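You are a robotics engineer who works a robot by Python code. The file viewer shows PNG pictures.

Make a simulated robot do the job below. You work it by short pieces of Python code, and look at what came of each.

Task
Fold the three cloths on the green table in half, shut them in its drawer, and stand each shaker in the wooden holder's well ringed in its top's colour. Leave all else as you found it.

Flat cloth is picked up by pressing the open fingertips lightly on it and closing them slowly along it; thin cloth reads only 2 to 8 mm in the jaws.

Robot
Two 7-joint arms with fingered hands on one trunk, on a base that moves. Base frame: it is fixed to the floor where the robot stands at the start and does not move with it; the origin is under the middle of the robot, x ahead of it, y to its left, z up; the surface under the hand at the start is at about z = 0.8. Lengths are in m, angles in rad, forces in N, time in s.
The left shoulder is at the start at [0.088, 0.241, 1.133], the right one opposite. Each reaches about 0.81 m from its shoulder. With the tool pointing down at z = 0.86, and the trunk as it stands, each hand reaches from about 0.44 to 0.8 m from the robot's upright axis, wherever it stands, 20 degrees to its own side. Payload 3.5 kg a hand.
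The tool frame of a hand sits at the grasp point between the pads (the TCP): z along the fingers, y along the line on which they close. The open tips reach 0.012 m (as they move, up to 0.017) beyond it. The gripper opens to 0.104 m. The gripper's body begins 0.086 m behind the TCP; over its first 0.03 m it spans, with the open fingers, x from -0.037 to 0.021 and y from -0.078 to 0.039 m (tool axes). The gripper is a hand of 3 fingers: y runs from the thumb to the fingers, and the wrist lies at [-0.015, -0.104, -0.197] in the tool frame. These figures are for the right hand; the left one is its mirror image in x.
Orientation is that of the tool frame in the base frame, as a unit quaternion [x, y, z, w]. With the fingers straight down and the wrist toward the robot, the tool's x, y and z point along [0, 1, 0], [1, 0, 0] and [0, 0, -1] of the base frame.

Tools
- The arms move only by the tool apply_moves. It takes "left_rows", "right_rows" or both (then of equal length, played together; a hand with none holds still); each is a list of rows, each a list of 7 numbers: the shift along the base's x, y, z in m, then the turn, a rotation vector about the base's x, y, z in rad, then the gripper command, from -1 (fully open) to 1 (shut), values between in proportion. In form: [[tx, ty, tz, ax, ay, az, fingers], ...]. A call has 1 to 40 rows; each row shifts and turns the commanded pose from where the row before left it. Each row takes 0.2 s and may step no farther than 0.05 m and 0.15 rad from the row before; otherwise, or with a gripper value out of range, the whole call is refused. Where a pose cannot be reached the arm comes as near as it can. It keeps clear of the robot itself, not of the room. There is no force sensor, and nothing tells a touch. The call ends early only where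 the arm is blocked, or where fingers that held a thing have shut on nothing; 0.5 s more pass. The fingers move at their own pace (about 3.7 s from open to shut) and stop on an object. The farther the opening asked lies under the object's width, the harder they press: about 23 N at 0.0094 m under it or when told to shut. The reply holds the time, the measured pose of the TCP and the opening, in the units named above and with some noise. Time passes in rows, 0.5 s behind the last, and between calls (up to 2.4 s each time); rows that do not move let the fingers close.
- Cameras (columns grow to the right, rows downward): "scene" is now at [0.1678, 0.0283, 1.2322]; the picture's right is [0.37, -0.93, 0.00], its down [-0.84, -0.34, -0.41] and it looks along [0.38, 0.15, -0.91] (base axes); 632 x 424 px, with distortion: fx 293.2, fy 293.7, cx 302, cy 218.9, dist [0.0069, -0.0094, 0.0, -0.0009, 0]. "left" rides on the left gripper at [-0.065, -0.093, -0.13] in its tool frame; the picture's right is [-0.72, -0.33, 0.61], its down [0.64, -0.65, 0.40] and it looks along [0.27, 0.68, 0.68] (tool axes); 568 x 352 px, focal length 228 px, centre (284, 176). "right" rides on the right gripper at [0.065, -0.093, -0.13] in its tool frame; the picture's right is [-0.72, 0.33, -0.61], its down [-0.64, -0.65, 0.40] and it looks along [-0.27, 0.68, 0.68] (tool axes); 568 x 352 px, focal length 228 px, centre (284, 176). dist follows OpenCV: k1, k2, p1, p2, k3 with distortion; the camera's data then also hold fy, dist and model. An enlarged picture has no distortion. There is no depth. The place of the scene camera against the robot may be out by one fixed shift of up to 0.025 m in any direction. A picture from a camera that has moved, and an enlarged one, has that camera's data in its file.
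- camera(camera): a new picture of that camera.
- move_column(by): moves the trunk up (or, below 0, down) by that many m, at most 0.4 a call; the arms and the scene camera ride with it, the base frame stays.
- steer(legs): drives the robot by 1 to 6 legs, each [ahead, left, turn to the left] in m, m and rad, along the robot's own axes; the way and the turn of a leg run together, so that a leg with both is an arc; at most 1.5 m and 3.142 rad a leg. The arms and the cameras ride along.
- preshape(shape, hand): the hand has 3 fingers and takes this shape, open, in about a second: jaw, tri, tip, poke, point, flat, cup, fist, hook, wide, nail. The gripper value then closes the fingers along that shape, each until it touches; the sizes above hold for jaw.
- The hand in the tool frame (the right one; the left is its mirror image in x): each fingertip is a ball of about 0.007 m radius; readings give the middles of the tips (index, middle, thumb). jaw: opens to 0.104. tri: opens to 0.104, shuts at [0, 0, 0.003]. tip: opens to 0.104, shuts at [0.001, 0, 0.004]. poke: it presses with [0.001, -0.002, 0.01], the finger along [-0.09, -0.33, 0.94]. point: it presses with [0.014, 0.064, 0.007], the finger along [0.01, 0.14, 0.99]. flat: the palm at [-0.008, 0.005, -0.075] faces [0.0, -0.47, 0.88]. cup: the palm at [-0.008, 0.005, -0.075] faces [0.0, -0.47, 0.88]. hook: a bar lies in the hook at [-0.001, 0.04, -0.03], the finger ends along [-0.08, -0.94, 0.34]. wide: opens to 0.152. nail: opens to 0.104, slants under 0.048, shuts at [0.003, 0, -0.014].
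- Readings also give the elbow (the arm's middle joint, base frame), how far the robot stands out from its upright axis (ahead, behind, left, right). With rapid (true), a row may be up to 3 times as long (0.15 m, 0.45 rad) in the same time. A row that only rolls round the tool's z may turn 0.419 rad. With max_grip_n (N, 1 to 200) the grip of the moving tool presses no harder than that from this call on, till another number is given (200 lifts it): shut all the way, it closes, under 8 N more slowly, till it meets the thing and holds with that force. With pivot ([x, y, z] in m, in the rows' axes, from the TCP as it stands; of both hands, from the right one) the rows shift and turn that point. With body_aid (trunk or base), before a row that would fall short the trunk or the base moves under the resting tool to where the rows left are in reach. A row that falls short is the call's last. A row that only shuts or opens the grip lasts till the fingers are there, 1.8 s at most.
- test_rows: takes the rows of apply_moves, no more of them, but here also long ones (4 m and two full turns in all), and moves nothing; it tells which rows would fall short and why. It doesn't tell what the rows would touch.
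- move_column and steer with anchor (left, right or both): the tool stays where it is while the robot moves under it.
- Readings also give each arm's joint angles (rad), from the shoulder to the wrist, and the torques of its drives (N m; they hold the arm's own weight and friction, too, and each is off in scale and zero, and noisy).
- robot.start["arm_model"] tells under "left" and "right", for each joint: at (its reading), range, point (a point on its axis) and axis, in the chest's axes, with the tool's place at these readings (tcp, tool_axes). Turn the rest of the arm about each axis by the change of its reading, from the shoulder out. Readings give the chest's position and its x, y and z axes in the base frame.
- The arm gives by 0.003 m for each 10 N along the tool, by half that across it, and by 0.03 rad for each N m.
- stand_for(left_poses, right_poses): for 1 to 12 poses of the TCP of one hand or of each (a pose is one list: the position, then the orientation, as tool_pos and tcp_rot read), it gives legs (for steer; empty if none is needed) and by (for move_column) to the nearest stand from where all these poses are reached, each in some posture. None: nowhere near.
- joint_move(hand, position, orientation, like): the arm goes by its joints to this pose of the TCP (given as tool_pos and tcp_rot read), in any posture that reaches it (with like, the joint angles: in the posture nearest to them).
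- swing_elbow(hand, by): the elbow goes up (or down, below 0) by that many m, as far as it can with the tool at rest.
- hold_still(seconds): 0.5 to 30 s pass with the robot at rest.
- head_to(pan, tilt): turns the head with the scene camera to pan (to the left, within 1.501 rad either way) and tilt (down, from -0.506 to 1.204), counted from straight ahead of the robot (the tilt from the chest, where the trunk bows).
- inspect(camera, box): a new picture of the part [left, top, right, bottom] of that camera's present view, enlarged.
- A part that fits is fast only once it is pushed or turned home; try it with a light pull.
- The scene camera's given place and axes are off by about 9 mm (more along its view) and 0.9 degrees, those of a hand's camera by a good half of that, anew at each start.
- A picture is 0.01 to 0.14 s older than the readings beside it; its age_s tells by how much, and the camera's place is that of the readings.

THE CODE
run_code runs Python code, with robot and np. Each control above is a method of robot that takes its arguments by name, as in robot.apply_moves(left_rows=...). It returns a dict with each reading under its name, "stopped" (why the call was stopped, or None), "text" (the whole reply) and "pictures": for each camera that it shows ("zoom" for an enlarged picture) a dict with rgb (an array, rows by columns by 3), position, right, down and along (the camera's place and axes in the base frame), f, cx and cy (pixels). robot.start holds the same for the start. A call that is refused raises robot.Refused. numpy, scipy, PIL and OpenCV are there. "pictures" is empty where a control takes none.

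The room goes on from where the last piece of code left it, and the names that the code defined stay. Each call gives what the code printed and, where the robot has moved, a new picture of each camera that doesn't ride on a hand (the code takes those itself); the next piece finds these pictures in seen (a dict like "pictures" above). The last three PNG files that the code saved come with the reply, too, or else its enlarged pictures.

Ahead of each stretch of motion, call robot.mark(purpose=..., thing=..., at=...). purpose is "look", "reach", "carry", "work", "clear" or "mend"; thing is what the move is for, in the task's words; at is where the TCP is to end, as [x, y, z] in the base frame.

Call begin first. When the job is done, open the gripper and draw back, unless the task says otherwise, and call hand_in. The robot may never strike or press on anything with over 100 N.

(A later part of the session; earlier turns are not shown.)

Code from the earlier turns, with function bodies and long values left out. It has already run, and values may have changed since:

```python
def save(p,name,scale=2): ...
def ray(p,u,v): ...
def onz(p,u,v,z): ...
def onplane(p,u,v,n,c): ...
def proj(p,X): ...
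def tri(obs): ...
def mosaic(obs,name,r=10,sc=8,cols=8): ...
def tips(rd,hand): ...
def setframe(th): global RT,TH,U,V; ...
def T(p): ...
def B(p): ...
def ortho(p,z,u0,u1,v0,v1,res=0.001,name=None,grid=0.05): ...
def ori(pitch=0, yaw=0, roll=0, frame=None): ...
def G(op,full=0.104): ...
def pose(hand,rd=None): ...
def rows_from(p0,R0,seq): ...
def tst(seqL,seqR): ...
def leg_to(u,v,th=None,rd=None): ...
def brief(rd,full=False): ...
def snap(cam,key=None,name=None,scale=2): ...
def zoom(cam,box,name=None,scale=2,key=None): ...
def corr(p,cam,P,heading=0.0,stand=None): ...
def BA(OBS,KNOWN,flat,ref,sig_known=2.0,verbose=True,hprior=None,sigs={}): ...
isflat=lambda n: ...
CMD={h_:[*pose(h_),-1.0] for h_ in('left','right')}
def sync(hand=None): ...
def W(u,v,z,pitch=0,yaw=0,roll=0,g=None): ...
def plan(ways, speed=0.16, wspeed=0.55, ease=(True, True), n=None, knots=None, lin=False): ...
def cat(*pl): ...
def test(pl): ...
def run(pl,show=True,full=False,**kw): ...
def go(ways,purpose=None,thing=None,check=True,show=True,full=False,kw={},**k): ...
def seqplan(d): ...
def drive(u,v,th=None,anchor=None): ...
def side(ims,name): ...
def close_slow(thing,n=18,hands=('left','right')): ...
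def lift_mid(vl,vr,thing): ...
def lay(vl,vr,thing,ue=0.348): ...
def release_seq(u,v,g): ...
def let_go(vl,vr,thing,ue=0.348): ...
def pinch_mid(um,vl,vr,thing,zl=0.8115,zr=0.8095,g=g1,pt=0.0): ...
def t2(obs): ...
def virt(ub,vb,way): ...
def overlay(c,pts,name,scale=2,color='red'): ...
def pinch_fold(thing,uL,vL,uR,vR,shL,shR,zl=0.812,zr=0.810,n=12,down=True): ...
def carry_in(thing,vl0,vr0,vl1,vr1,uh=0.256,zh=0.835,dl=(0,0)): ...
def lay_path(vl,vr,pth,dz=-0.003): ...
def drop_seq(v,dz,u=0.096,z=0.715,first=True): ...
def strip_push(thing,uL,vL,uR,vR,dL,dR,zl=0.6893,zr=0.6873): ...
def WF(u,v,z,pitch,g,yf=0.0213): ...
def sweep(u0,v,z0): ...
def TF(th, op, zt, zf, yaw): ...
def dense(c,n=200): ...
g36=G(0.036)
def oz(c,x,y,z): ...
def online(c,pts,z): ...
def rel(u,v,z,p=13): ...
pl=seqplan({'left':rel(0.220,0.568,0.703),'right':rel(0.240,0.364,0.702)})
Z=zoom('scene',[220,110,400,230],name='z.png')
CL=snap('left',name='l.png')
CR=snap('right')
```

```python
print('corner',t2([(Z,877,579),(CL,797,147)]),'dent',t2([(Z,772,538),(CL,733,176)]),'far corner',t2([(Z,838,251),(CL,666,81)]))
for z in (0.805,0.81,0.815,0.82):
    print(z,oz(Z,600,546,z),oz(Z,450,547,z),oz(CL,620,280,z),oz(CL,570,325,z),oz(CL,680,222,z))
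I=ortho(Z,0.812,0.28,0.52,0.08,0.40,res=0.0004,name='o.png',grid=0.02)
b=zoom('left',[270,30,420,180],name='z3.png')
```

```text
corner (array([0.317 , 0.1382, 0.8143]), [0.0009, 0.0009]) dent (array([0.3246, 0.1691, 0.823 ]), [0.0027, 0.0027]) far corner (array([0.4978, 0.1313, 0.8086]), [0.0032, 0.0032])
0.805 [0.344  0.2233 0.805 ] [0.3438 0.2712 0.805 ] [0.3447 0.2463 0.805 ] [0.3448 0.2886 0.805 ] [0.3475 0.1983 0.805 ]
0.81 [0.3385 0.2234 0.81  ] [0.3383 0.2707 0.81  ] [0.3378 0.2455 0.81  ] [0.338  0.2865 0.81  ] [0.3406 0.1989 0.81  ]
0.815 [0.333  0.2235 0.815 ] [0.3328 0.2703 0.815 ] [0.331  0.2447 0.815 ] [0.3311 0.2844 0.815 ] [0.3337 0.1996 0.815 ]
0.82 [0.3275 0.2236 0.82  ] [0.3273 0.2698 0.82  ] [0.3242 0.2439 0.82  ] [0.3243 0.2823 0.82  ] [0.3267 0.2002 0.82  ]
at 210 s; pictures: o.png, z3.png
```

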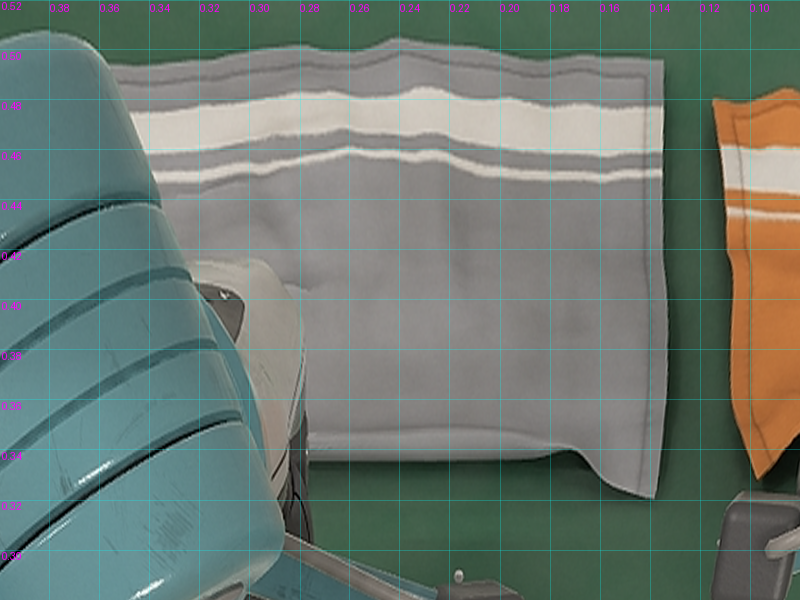

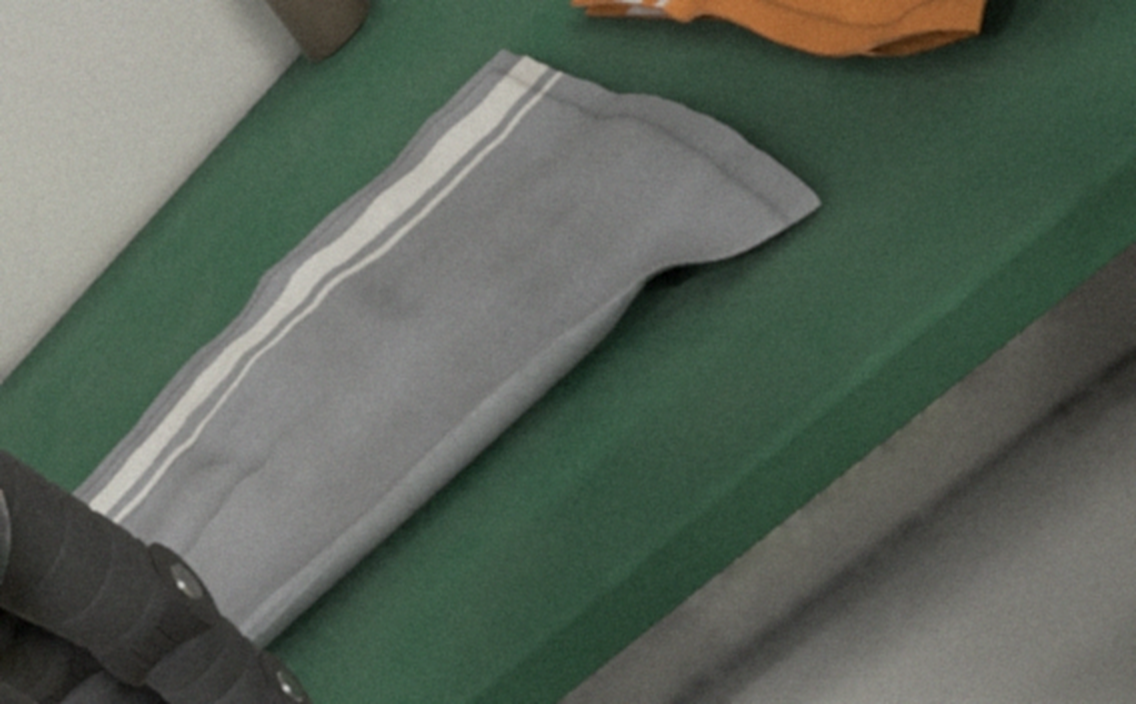

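```python
go(dict(left=[W(0.29,0.325,0.862,5,g=g36),W(0.345,0.348,0.846,4,g=g36)],right=[W(0.30,0.138,0.862,5,g=g36),W(0.345,0.173,0.845,4,g=g36)]),'reach','grey cloth',speed=0.14,full=True)
a=zoom('left',[220,130,420,290],name='l.png');b=zoom('right',[150,130,350,290],name='r.png');CL=snap('left');CR=snap('right');Z=zoom('scene',[220,110,400,230],name='z.png')
```

```text
TEST 8 rows: every row is in reach
t 212.4 stopped None base uv [-0.336   0.2368] hd-TH -0.0060 chest [-0.2669  0.2345  1.1359] out [0.74, 0.24, 0.39, 0.34]
  left [0.3452 0.3488 0.846 ] yaw,roll,pitch [-0.3  0.   4.2] open 0.0353 elbow [0.0158 0.5441 0.997 ] q [1.234, 0.312, -1.005, 1.307, 0.463, -1.257, 0.817] tq [19.83, 0.18, 7.16, 3.71, -0.52, 0.6, 0.06]
     tips [[-0.006, 0.0248, 0.0041], [0.0106, 0.0251, 0.004], [-0.0003, -0.0251, 0.0032]] [0.3702 0.3427 0.8437 0.3706 0.3593 0.8439 0.3204 0.3487 0.841 ]
  right [0.3446 0.1745 0.8454] yaw,roll,pitch [-0.1 -0.3  4. ] open 0.0358 elbow [ 0.0244 -0.0303  1.002 ] q [1.269, 0.161, -1.045, 1.194, 0.412, -1.271, 0.873] tq [13.34, -0.44, 4.49, 3.04, -0.62, 0.63, 0.1]
     tips [[0.0057, 0.0249, 0.0038], [-0.0109, 0.0244, 0.0034], [0.0001, -0.0257, 0.0028]] [0.3697 0.1802 0.8433 0.3691 0.1636 0.8438 0.3191 0.1746 0.8408]
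at 212 s; pictures: scene, l.png, r.png, z.png
```

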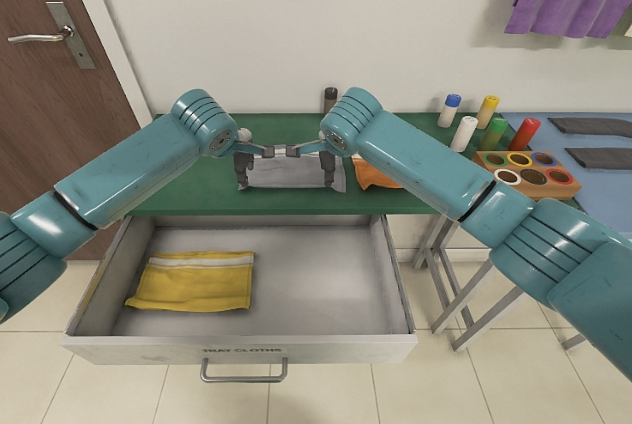

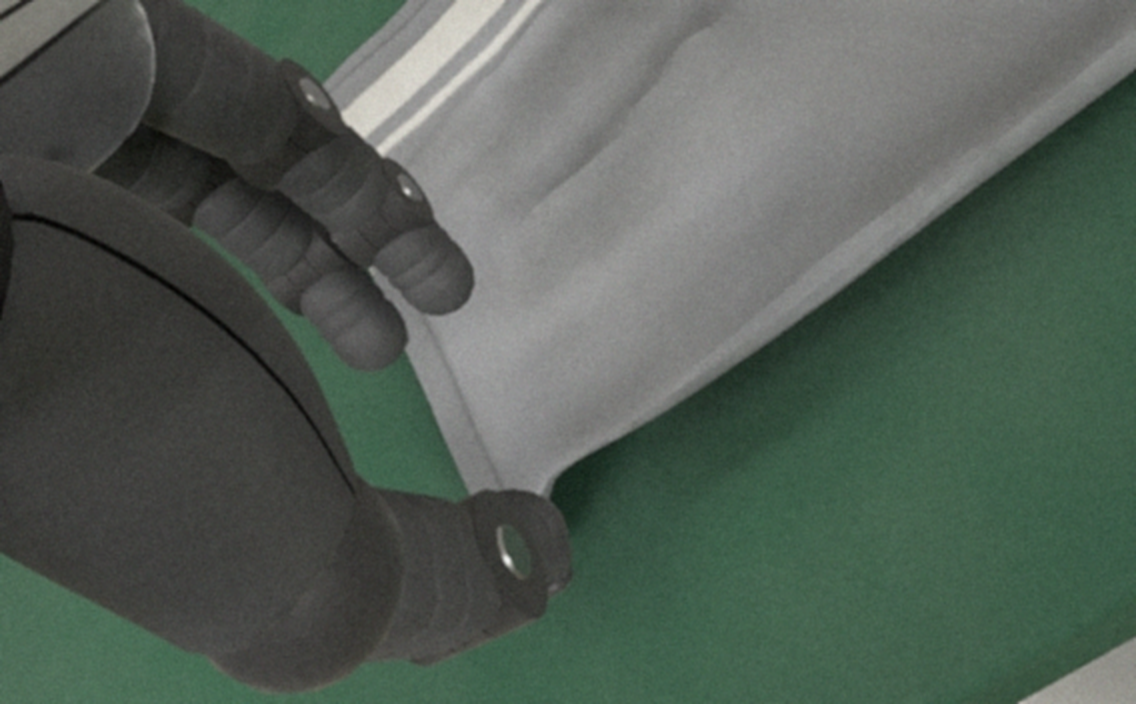

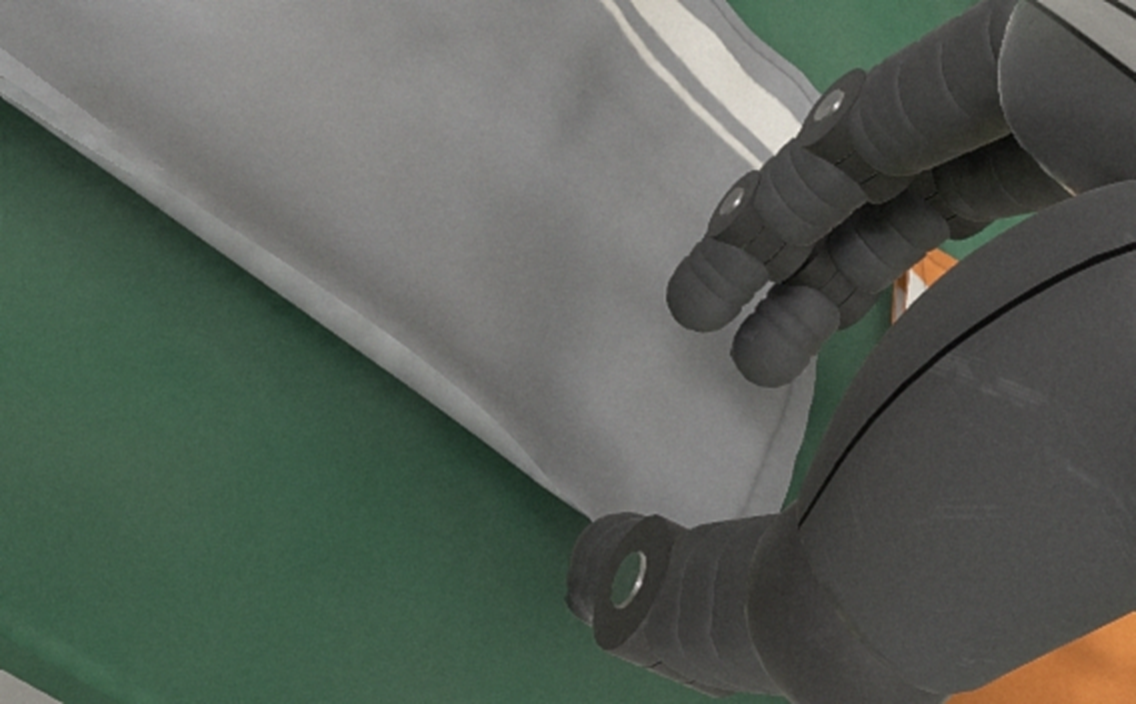

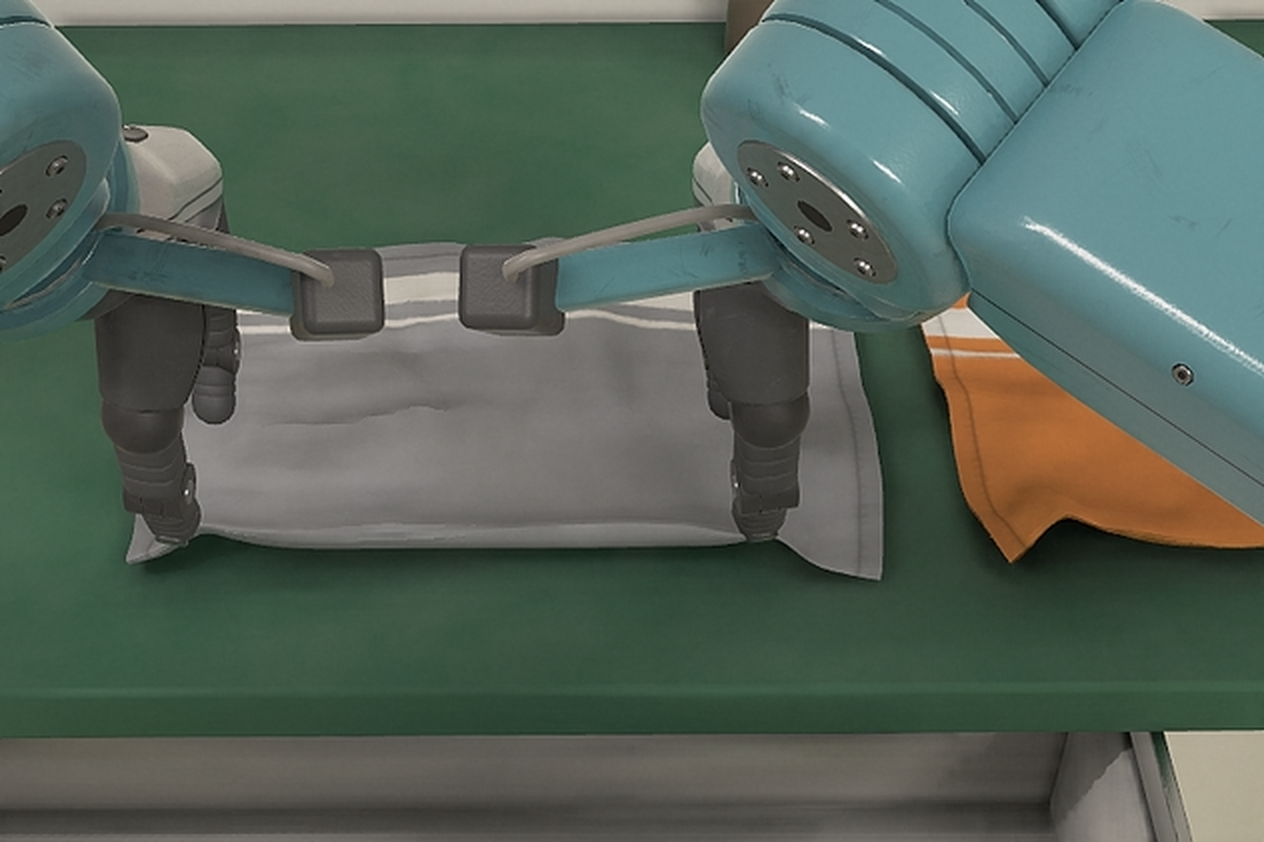

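```python
print('dent L',t2([(Z,205,533),(a,562,472)]))
for z in (0.81,0.815,0.82,0.825):
    print(z,'L',oz(a,562,472,z),oz(a,640,425,z),oz(Z,205,533,z),oz(Z,260,544,z),'R',oz(b,590,517,z),oz(b,545,484,z),oz(Z,730,542,z), 'mid',oz(a,1000,170,z),oz(b,150,197,z),oz(Z,450,547,z))
```

```text
dent L (array([0.3414, 0.3487, 0.8128]), [0.0007, 0.0007])
0.81 L [0.3428 0.3492 0.81  ] [0.3411 0.3315 0.81  ] [0.3451 0.3501 0.81  ] [0.3398 0.3322 0.81  ] R [0.34   0.1692 0.81  ] [0.3401 0.1799 0.81  ] [0.3401 0.1836 0.81  ] mid [0.3398 0.2588 0.81  ] [0.3401 0.2608 0.81  ] [0.3382 0.2721 0.81  ]
0.815 L [0.3397 0.3471 0.815 ] [0.3381 0.3301 0.815 ] [0.3395 0.3488 0.815 ] [0.3343 0.331  0.815 ] R [0.3371 0.1714 0.815 ] [0.3372 0.1818 0.815 ] [0.3346 0.1842 0.815 ] mid [0.3368 0.2596 0.815 ] [0.3372 0.2601 0.815 ] [0.3327 0.2716 0.815 ]
0.82 L [0.3366 0.3451 0.82  ] [0.335  0.3286 0.82  ] [0.3339 0.3475 0.82  ] [0.3288 0.3299 0.82  ] R [0.3342 0.1737 0.82  ] [0.3343 0.1837 0.82  ] [0.3291 0.1847 0.82  ] mid [0.3338 0.2605 0.82  ] [0.3343 0.2593 0.82  ] [0.3272 0.2712 0.82  ]
0.825 L [0.3335 0.3431 0.825 ] [0.332  0.3272 0.825 ] [0.3283 0.3462 0.825 ] [0.3233 0.3288 0.825 ] R [0.3313 0.1759 0.825 ] [0.3314 0.1855 0.825 ] [0.3236 0.1853 0.825 ] mid [0.3309 0.2613 0.825 ] [0.3314 0.2586 0.825 ] [0.3217 0.2707 0.825 ]
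at 212 s; pictures: none, as the robot has not moved
```

```python
pinch_fold('grey cloth',0.351,0.348,0.350,0.173,-0.003,-0.003,zl=0.8160,zr=0.8142,n=12)
a=zoom('left',[220,130,420,290],name='l.png');b=zoom('right',[150,130,350,290],name='r.png');CL=snap('left');CR=snap('right');Z=zoom('scene',[220,110,400,230],name='z.png')
```

```text
TEST 19 rows: every row is in reach
t 217.4 stopped None base uv [-0.336   0.2368] hd-TH -0.0060 chest [-0.267   0.2345  1.1359] out [0.73, 0.24, 0.38, 0.33]
  left [0.3482 0.3488 0.8168] yaw,roll,pitch [-0.2  0.2  1.8] open 0.0036 elbow [0.0162 0.5346 0.994 ] q [1.229, 0.283, -1.033, 1.199, 0.489, -1.194, 0.798] tq [18.18, 0.84, 5.75, 2.1, -0.47, -0.18, -0.09]
     tips [[-0.0083, 0.0081, 0.0041], [0.0117, 0.0066, 0.002], [-0.0006, -0.0044, 0.0016]] [0.3564 0.3405 0.8129 0.355  0.3605 0.815  0.3439 0.3482 0.8151]
  right [0.3463 0.1741 0.8148] yaw,roll,pitch [ 0.  -0.1  1.5] open 0.0 elbow [ 0.0227 -0.0203  0.996 ] q [1.248, 0.126, -1.044, 1.082, 0.422, -1.21, 0.84] tq [13.59, -0.08, 4.07, 2.59, -0.71, 0.17, -0.06]
     tips [[0.0063, 0.004, 0.0052], [-0.0111, 0.0024, 0.0049], [-0.0001, -0.0071, 0.0042]] [0.3505 0.1804 0.8097 0.3489 0.163  0.81   0.3394 0.174  0.8104]
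at 220 s; pictures: scene, l.png, r.png, z.png
```

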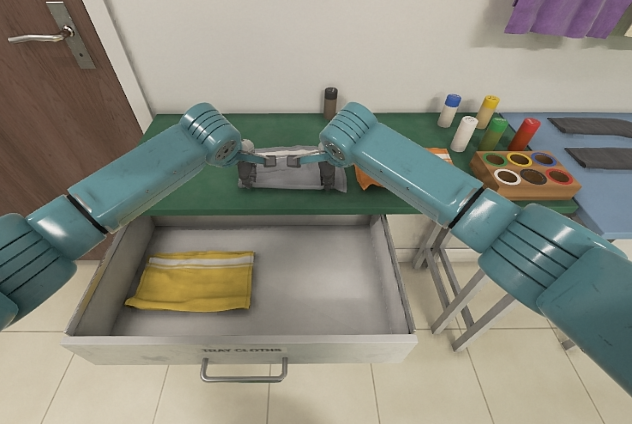

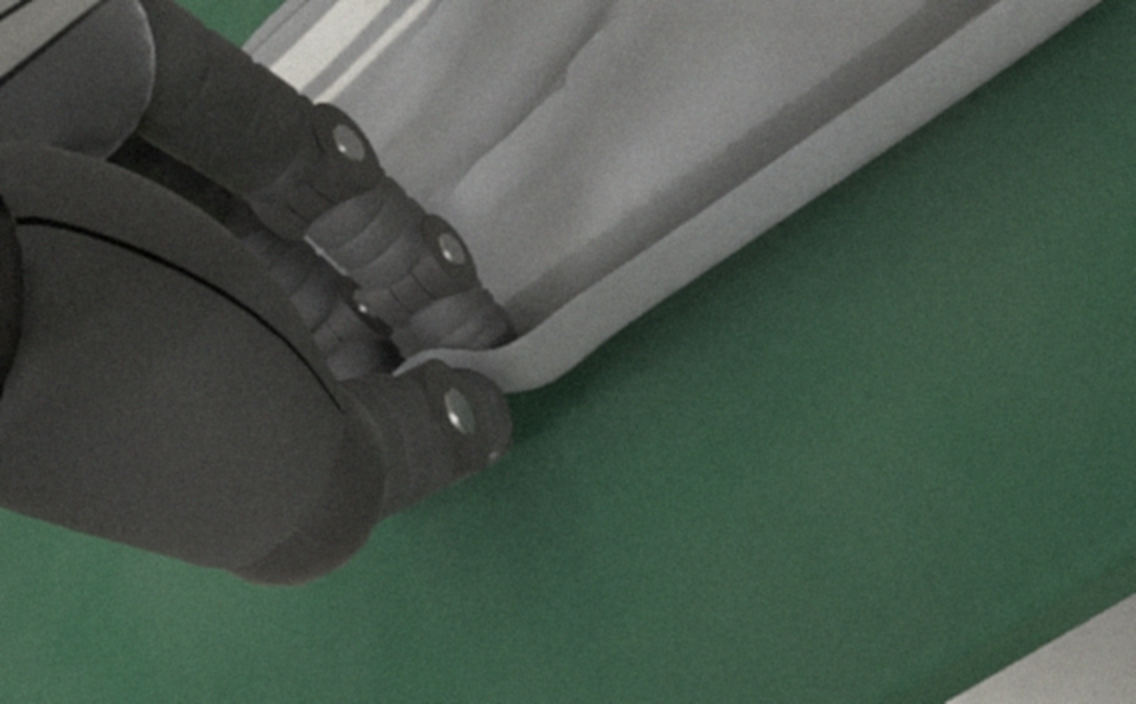

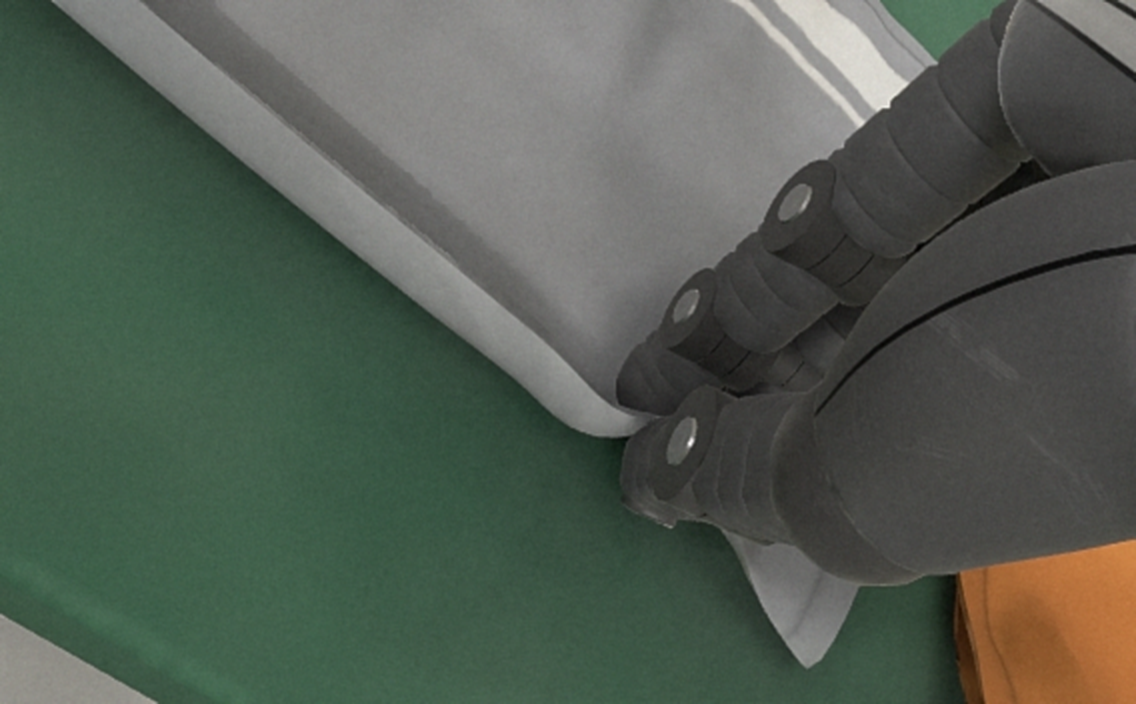

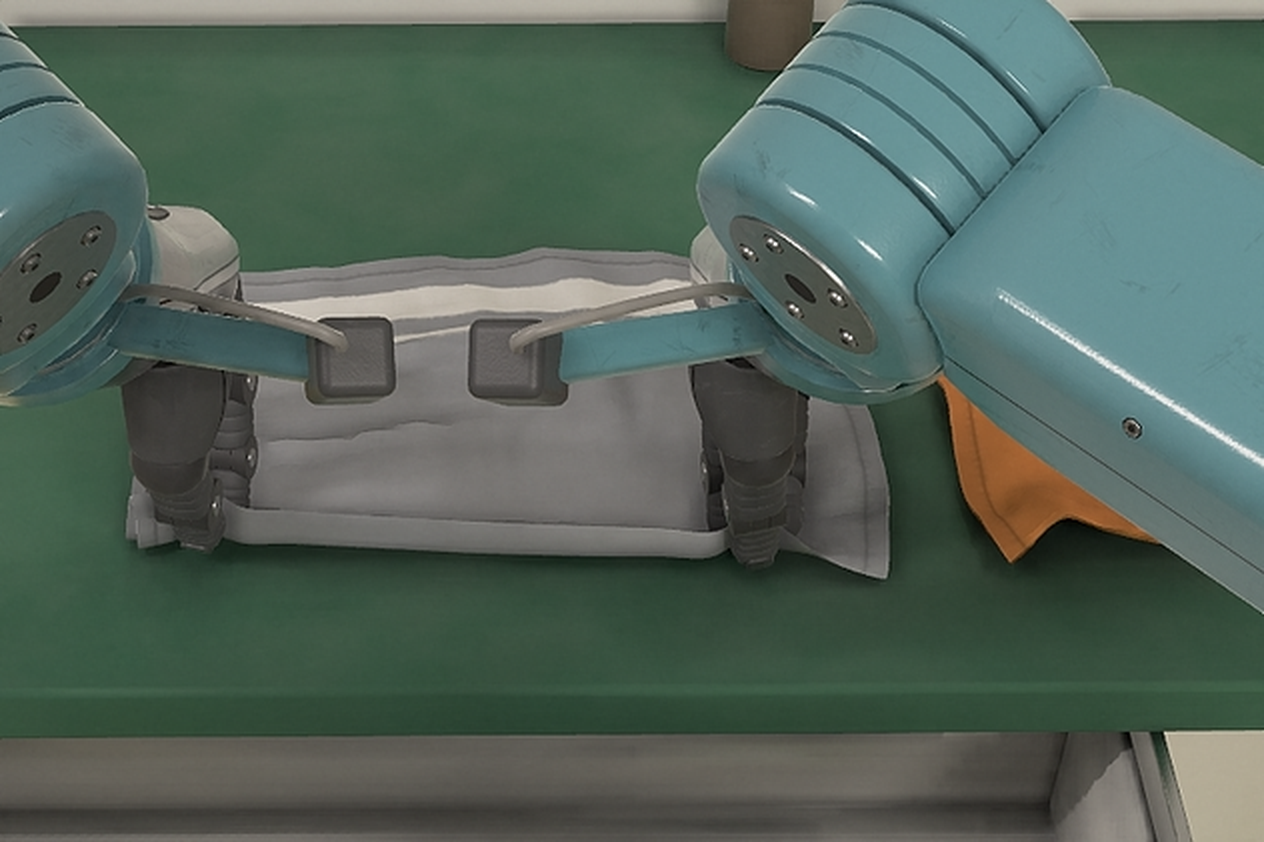

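```python
r=robot.inspect(camera='right',box=[230,180,310,250])
print(r['text'][:1500]); print(r.keys())
save(r['pictures']['zoom'],'r.png',2)
zz=zoom('scene',[305,165,355,200],name='z.png')
print(oz(Z,545,248,0.808),oz(Z,420,257,0.808),oz(Z,260,272,0.808),oz(Z,680,255,0.808))
```

```text
5.03 times; it has an f, cx and cy of its own
dict_keys(['stopped', 'text', '5.03 times; it has an f, cx and cy of its own', 'pictures'])
[0.5038 0.2433 0.808 ] [0.4983 0.2892 0.808 ] [0.4891 0.3472 0.808 ] [0.4991 0.1935 0.808 ]
at 220 s; pictures: r.png, z.png
```

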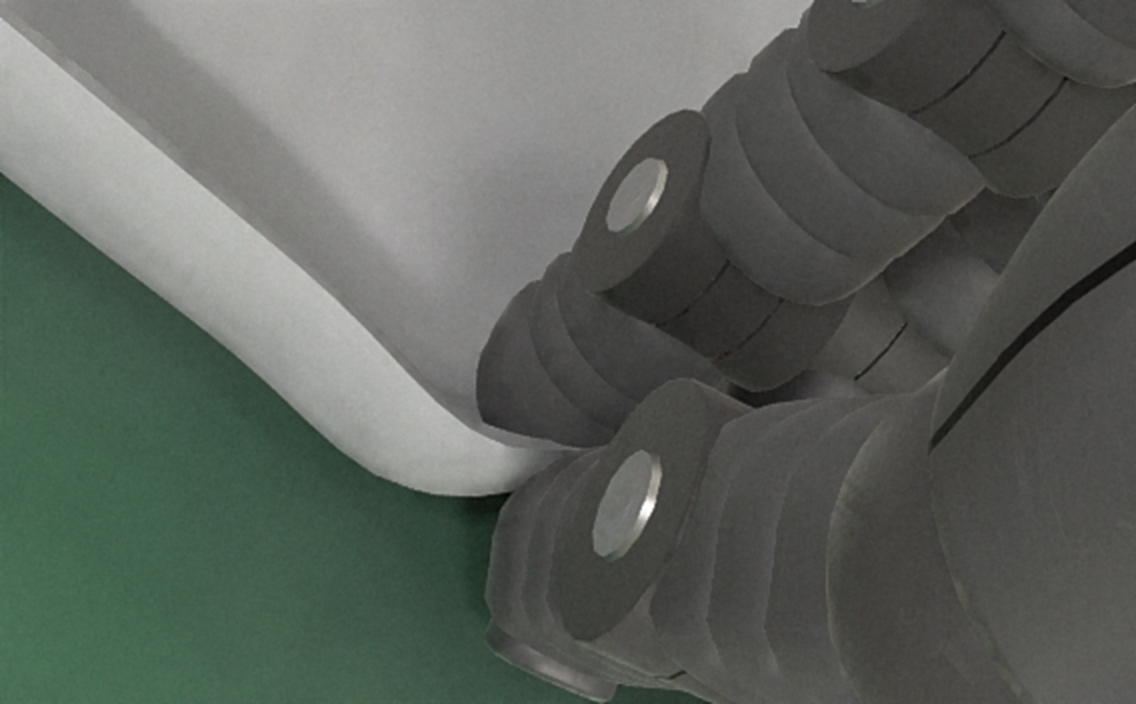

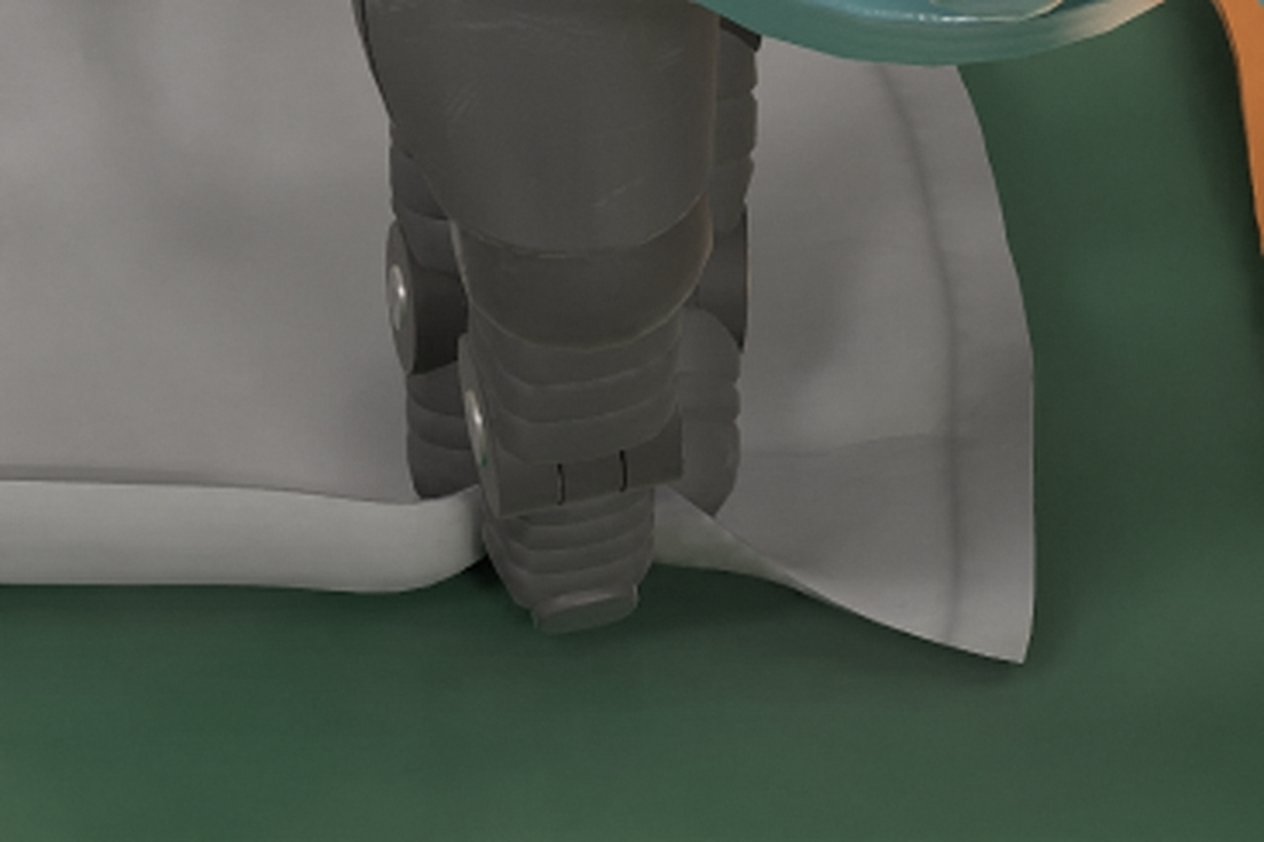

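```python
pl=plan(dict(left=[W(0.348,0.347,0.835,2),W(0.347,0.346,0.862,4)],right=[W(0.347,0.172,0.833,2),W(0.347,0.171,0.862,4)]),speed=0.07)
if test(pl):
    robot.mark(purpose='carry',thing='grey cloth',at=B([0.096,0.112,0.715]).tolist());run(pl,full=True)
a=snap('left',name='l.png');b=snap('right',name='r.png');Z=zoom('scene',[220,100,400,220],name='z.png')
```

```text
TEST 6 rows: every row is in reach
t 221.4 stopped None base uv [-0.336   0.2368] hd-TH -0.0060 chest [-0.2666  0.2346  1.1354] out [0.73, 0.24, 0.39, 0.34]
  left [0.3474 0.3472 0.862 ] yaw,roll,pitch [-0.1  0.   3.8] open 0.0028 elbow [0.021  0.5418 1.006 ] q [1.269, 0.307, -1.004, 1.306, 0.489, -1.29, 0.812] tq [20.47, 0.2, 7.61, 2.45, -0.65, 0.38, -0.08]
     tips [[-0.0083, 0.0081, 0.0041], [0.0101, 0.0062, 0.0034], [-0.0009, -0.0035, 0.0015]] [0.3557 0.3389 0.8584 0.3538 0.3573 0.859  0.344  0.3463 0.8603]
  right [0.3464 0.1725 0.8618] yaw,roll,pitch [-0.1 -0.   3.9] open 0.0 elbow [ 0.0286 -0.033   1.01  ] q [1.3, 0.169, -1.04, 1.208, 0.442, -1.299, 0.866] tq [14.38, -0.37, 4.5, 2.25, -0.77, 0.17, -0.04]
     tips [[0.0063, 0.004, 0.0052], [-0.0111, 0.0024, 0.0049], [-0.0001, -0.0071, 0.0042]] [0.3508 0.1787 0.8569 0.3492 0.1613 0.8571 0.3396 0.1724 0.8571]
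at 221 s; pictures: scene, l.png, r.png, z.png
```

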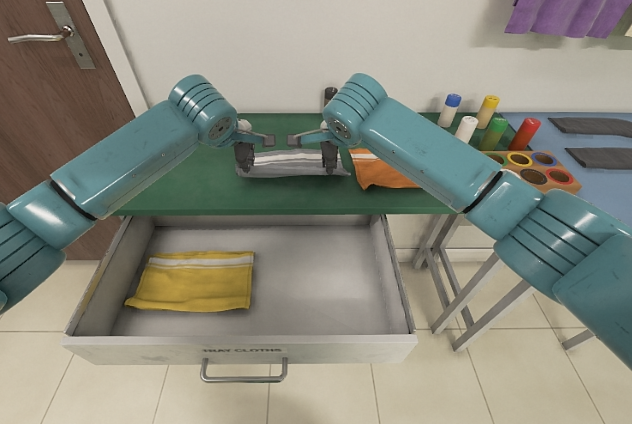

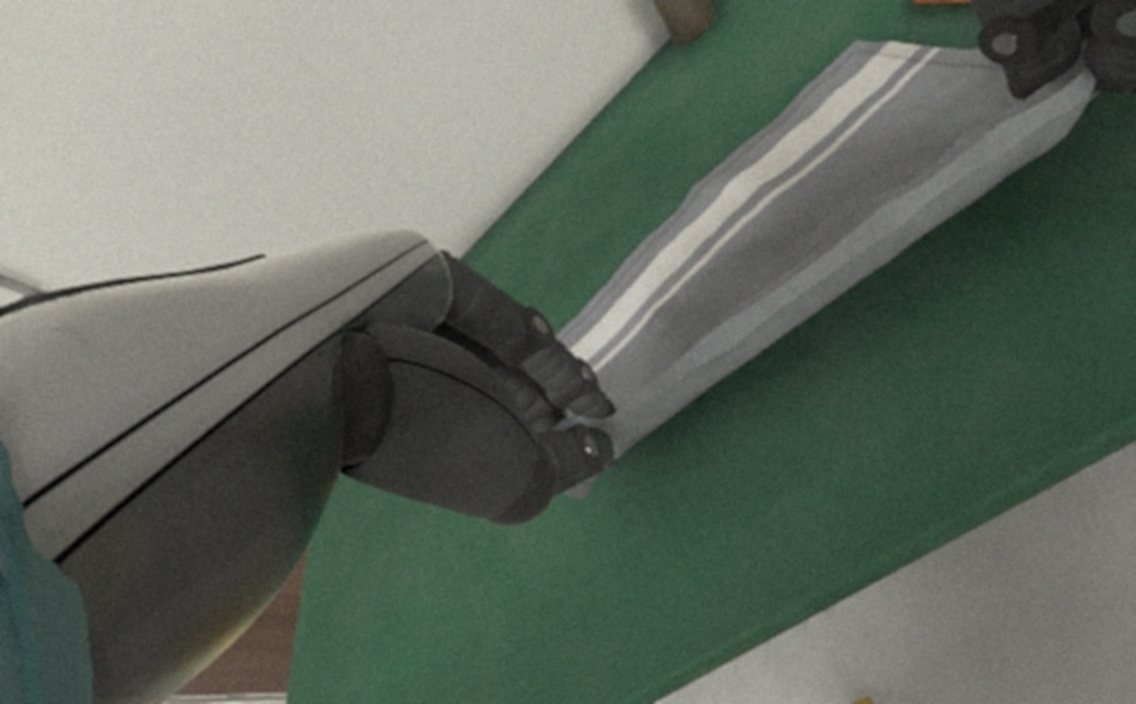

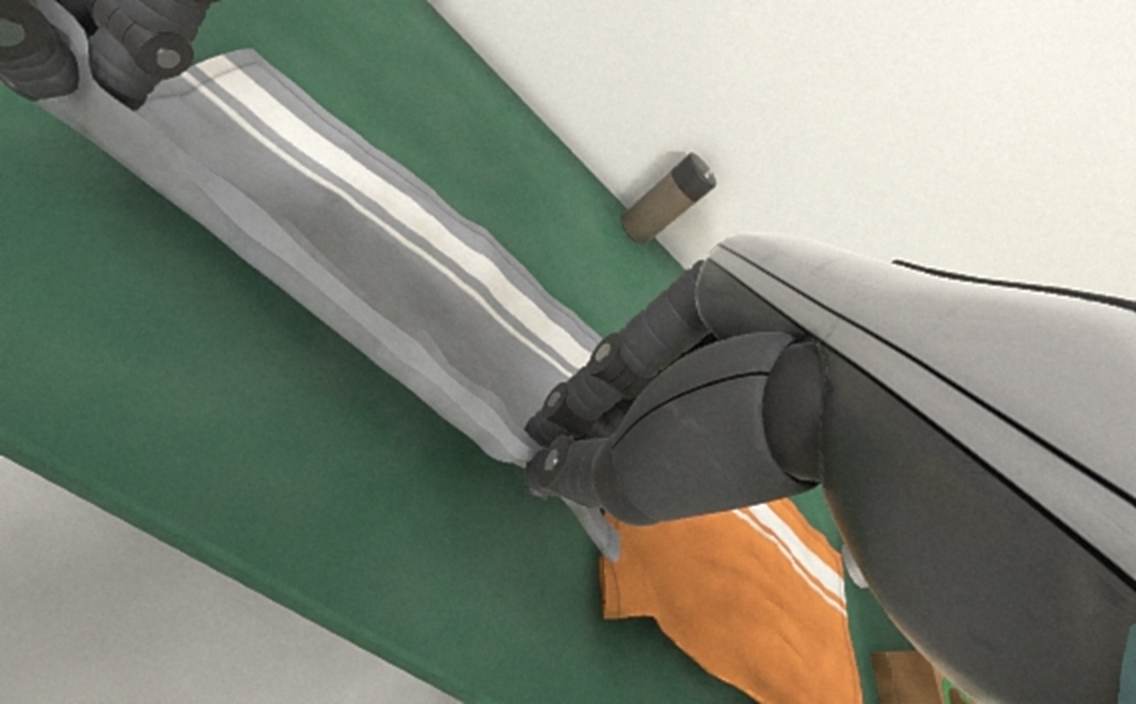

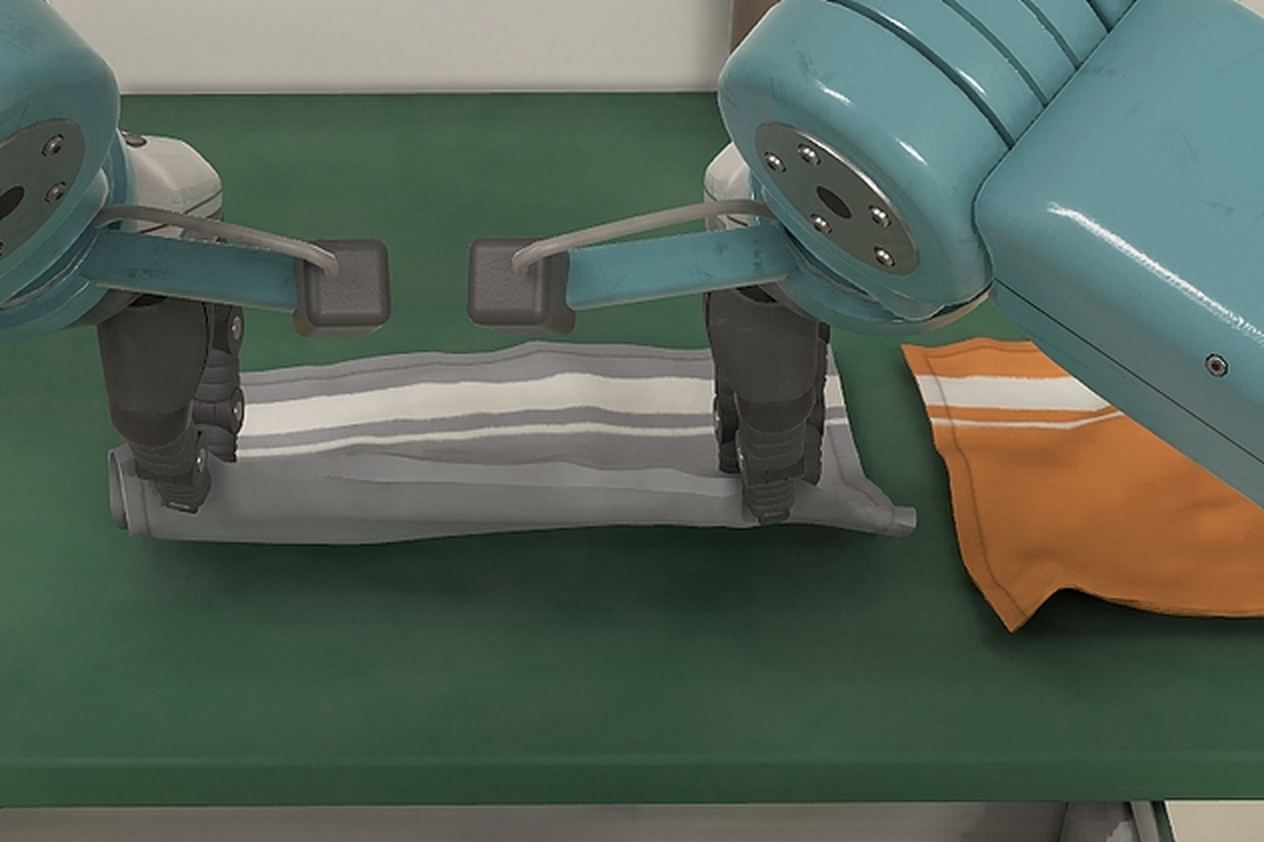

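```python
def both(pts,sep=0.175,dz=0.0):
    return dict(left=[W(u,v+sep/2,z+dz,p) for u,v,z,p in pts],right=[W(u,v-sep/2,z,p) for u,v,z,p in pts])
w=both([(0.340,0.256,0.91,6),(0.310,0.247,0.962,9),(0.255,0.228,0.972,12),(0.218,0.214,0.93,16),(0.222,0.210,0.875,20),(0.238,0.210,0.852,22)])
pl=plan(w,speed=0.12)
if test(pl):
    run(pl,full=True)
    a=snap('left',name='l.png');b=snap('right',name='r.png');Z=zoom('scene',[220,150,420,290],name='z.png')
```

```text
TEST 15 rows: every row is in reach
t 224.8 stopped None base uv [-0.336   0.2368] hd-TH -0.0060 chest [-0.267   0.2346  1.1366] out [0.61, 0.24, 0.41, 0.45]
  left [0.238  0.2988 0.8508] yaw,roll,pitch [-0.1  0.2 21.7] open 0.0028 elbow [-0.0209  0.5761  0.958 ] q [1.07, 0.433, -1.246, 1.923, -0.007, -1.473, 1.278] tq [15.96, 0.68, 8.54, 3.05, -0.87, -0.03, -0.05]
     tips [[-0.0071, 0.0066, 0.0038], [0.0101, 0.0062, 0.0034], [-0.0009, -0.0035, 0.0015]] [0.2455 0.2917 0.8497 0.245  0.3089 0.85   0.2353 0.2979 0.8481]
  right [0.2373 0.1241 0.8522] yaw,roll,pitch [-0. -0. 22.] open 0.0 elbow [-0.0447 -0.1443  0.956 ] q [1.007, 0.56, -1.168, 2.002, 0.009, -1.405, 1.229] tq [9.48, 1.45, 5.33, 2.67, -1.18, 0.02, 0.0]
     tips [[0.0066, 0.0037, 0.0041], [-0.0111, 0.0032, 0.0039], [-0.0001, -0.0071, 0.0042]] [0.2423 0.1307 0.8498 0.2417 0.113  0.8498 0.2323 0.124  0.8456]
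at 227 s; pictures: scene, l.png, r.png, z.png
```

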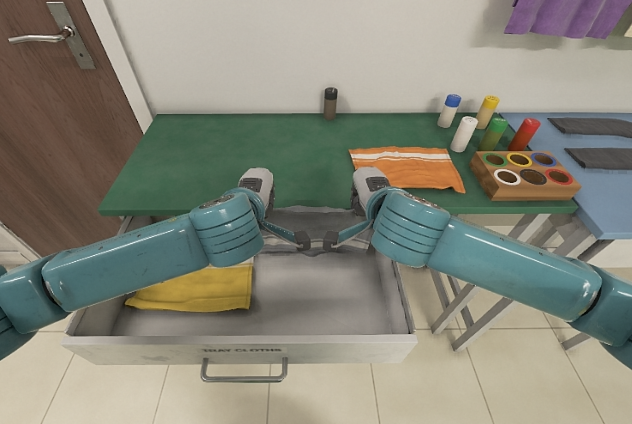

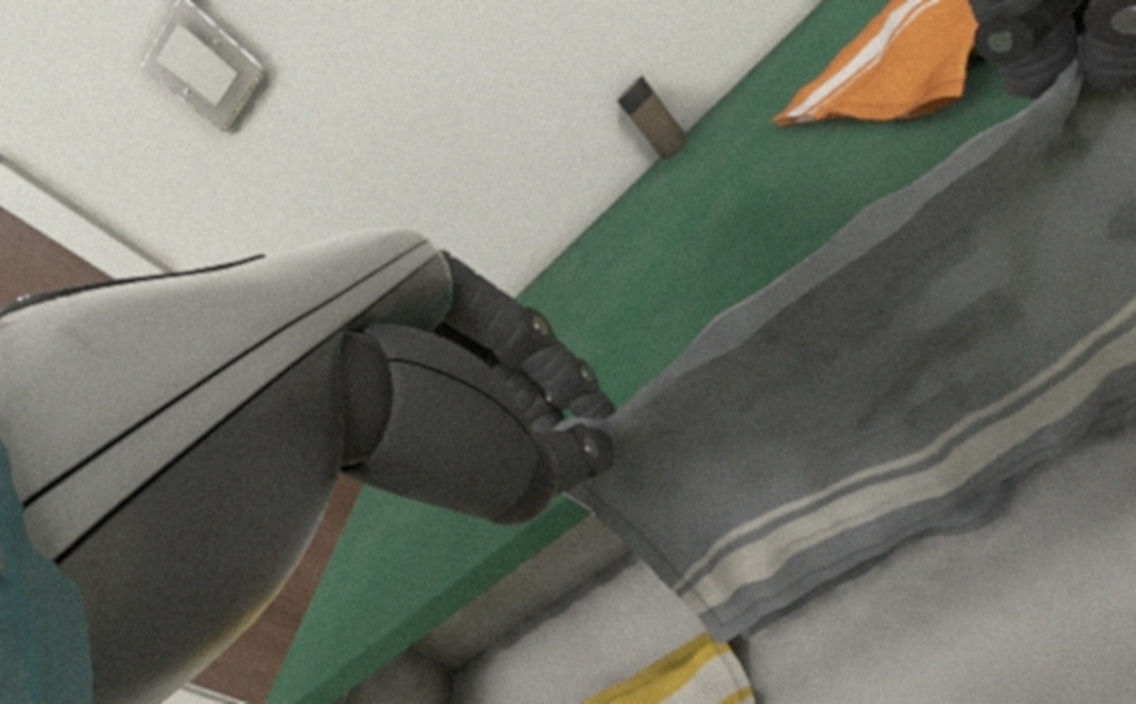

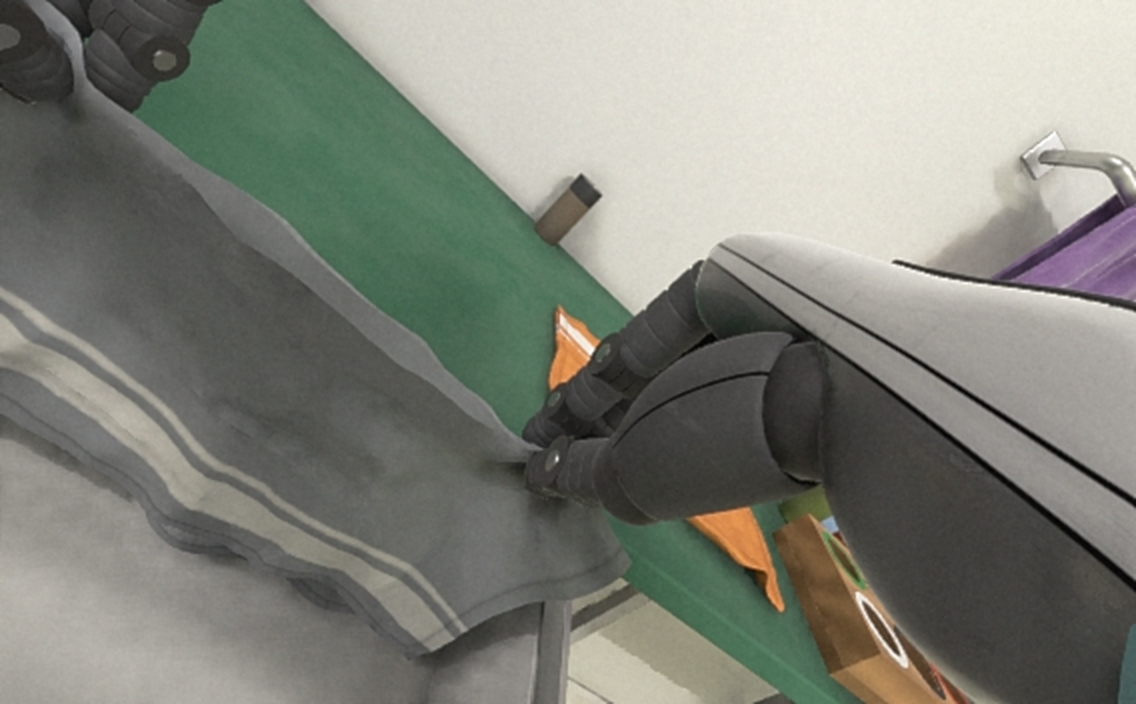

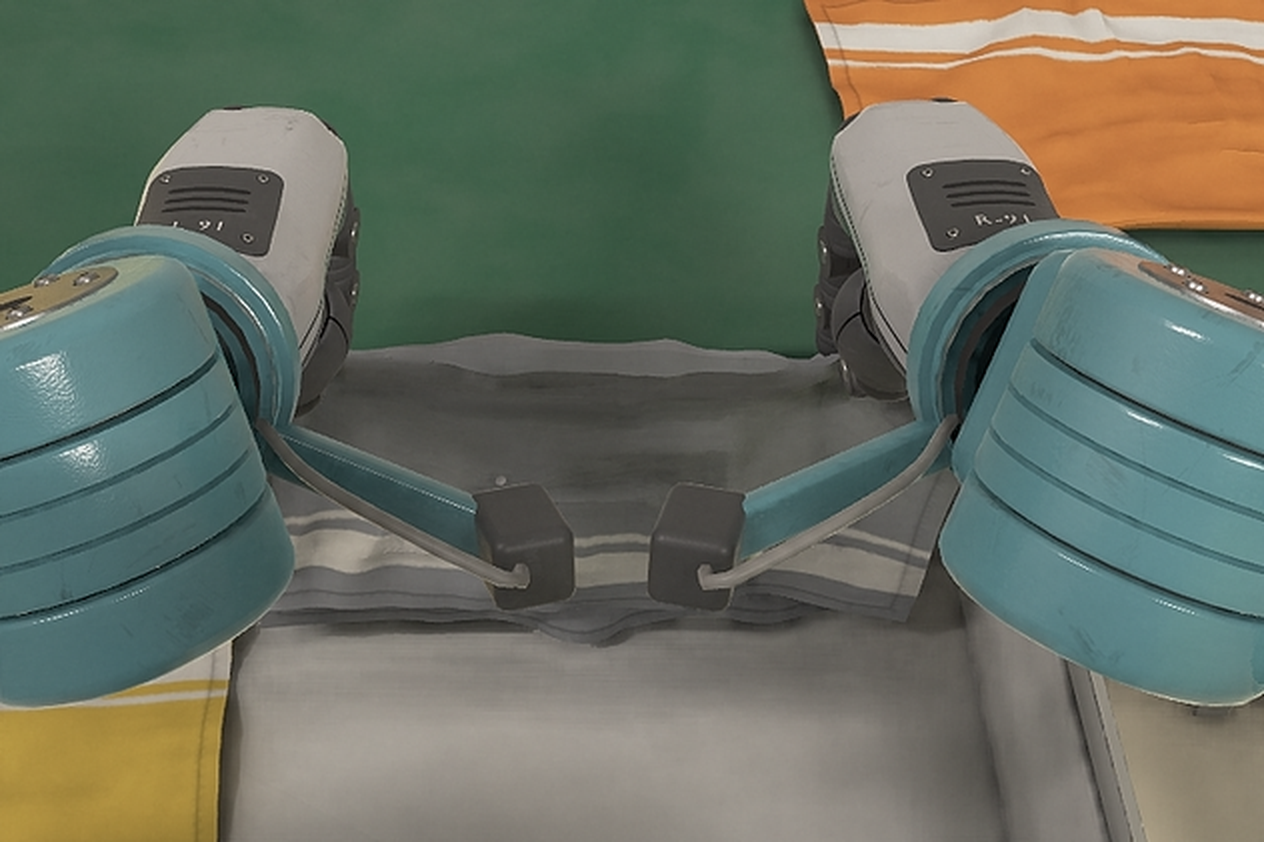

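```python
print('R corner',t2([(Z,908,618),(b,430,652)]))
print('wave',t2([(Z,600,643),(b,190,550),(a,985,520)]))
print('L corner',t2([(Z,258,623),(a,722,640)]))
zb=zoom('right',[20,190,240,340],name='r.png');za=zoom('left',[330,190,568,340],name='l.png')
```

```text
R corner (array([0.2218, 0.094 , 0.7334]), [0.0038, 0.0038])
wave (array([0.2511, 0.2016, 0.6661]), [0.002, 0.0019, 0.0018])
L corner (array([0.2306, 0.3309, 0.7153]), [0.0014, 0.0014])
at 227 s; pictures: r.png, l.png
```

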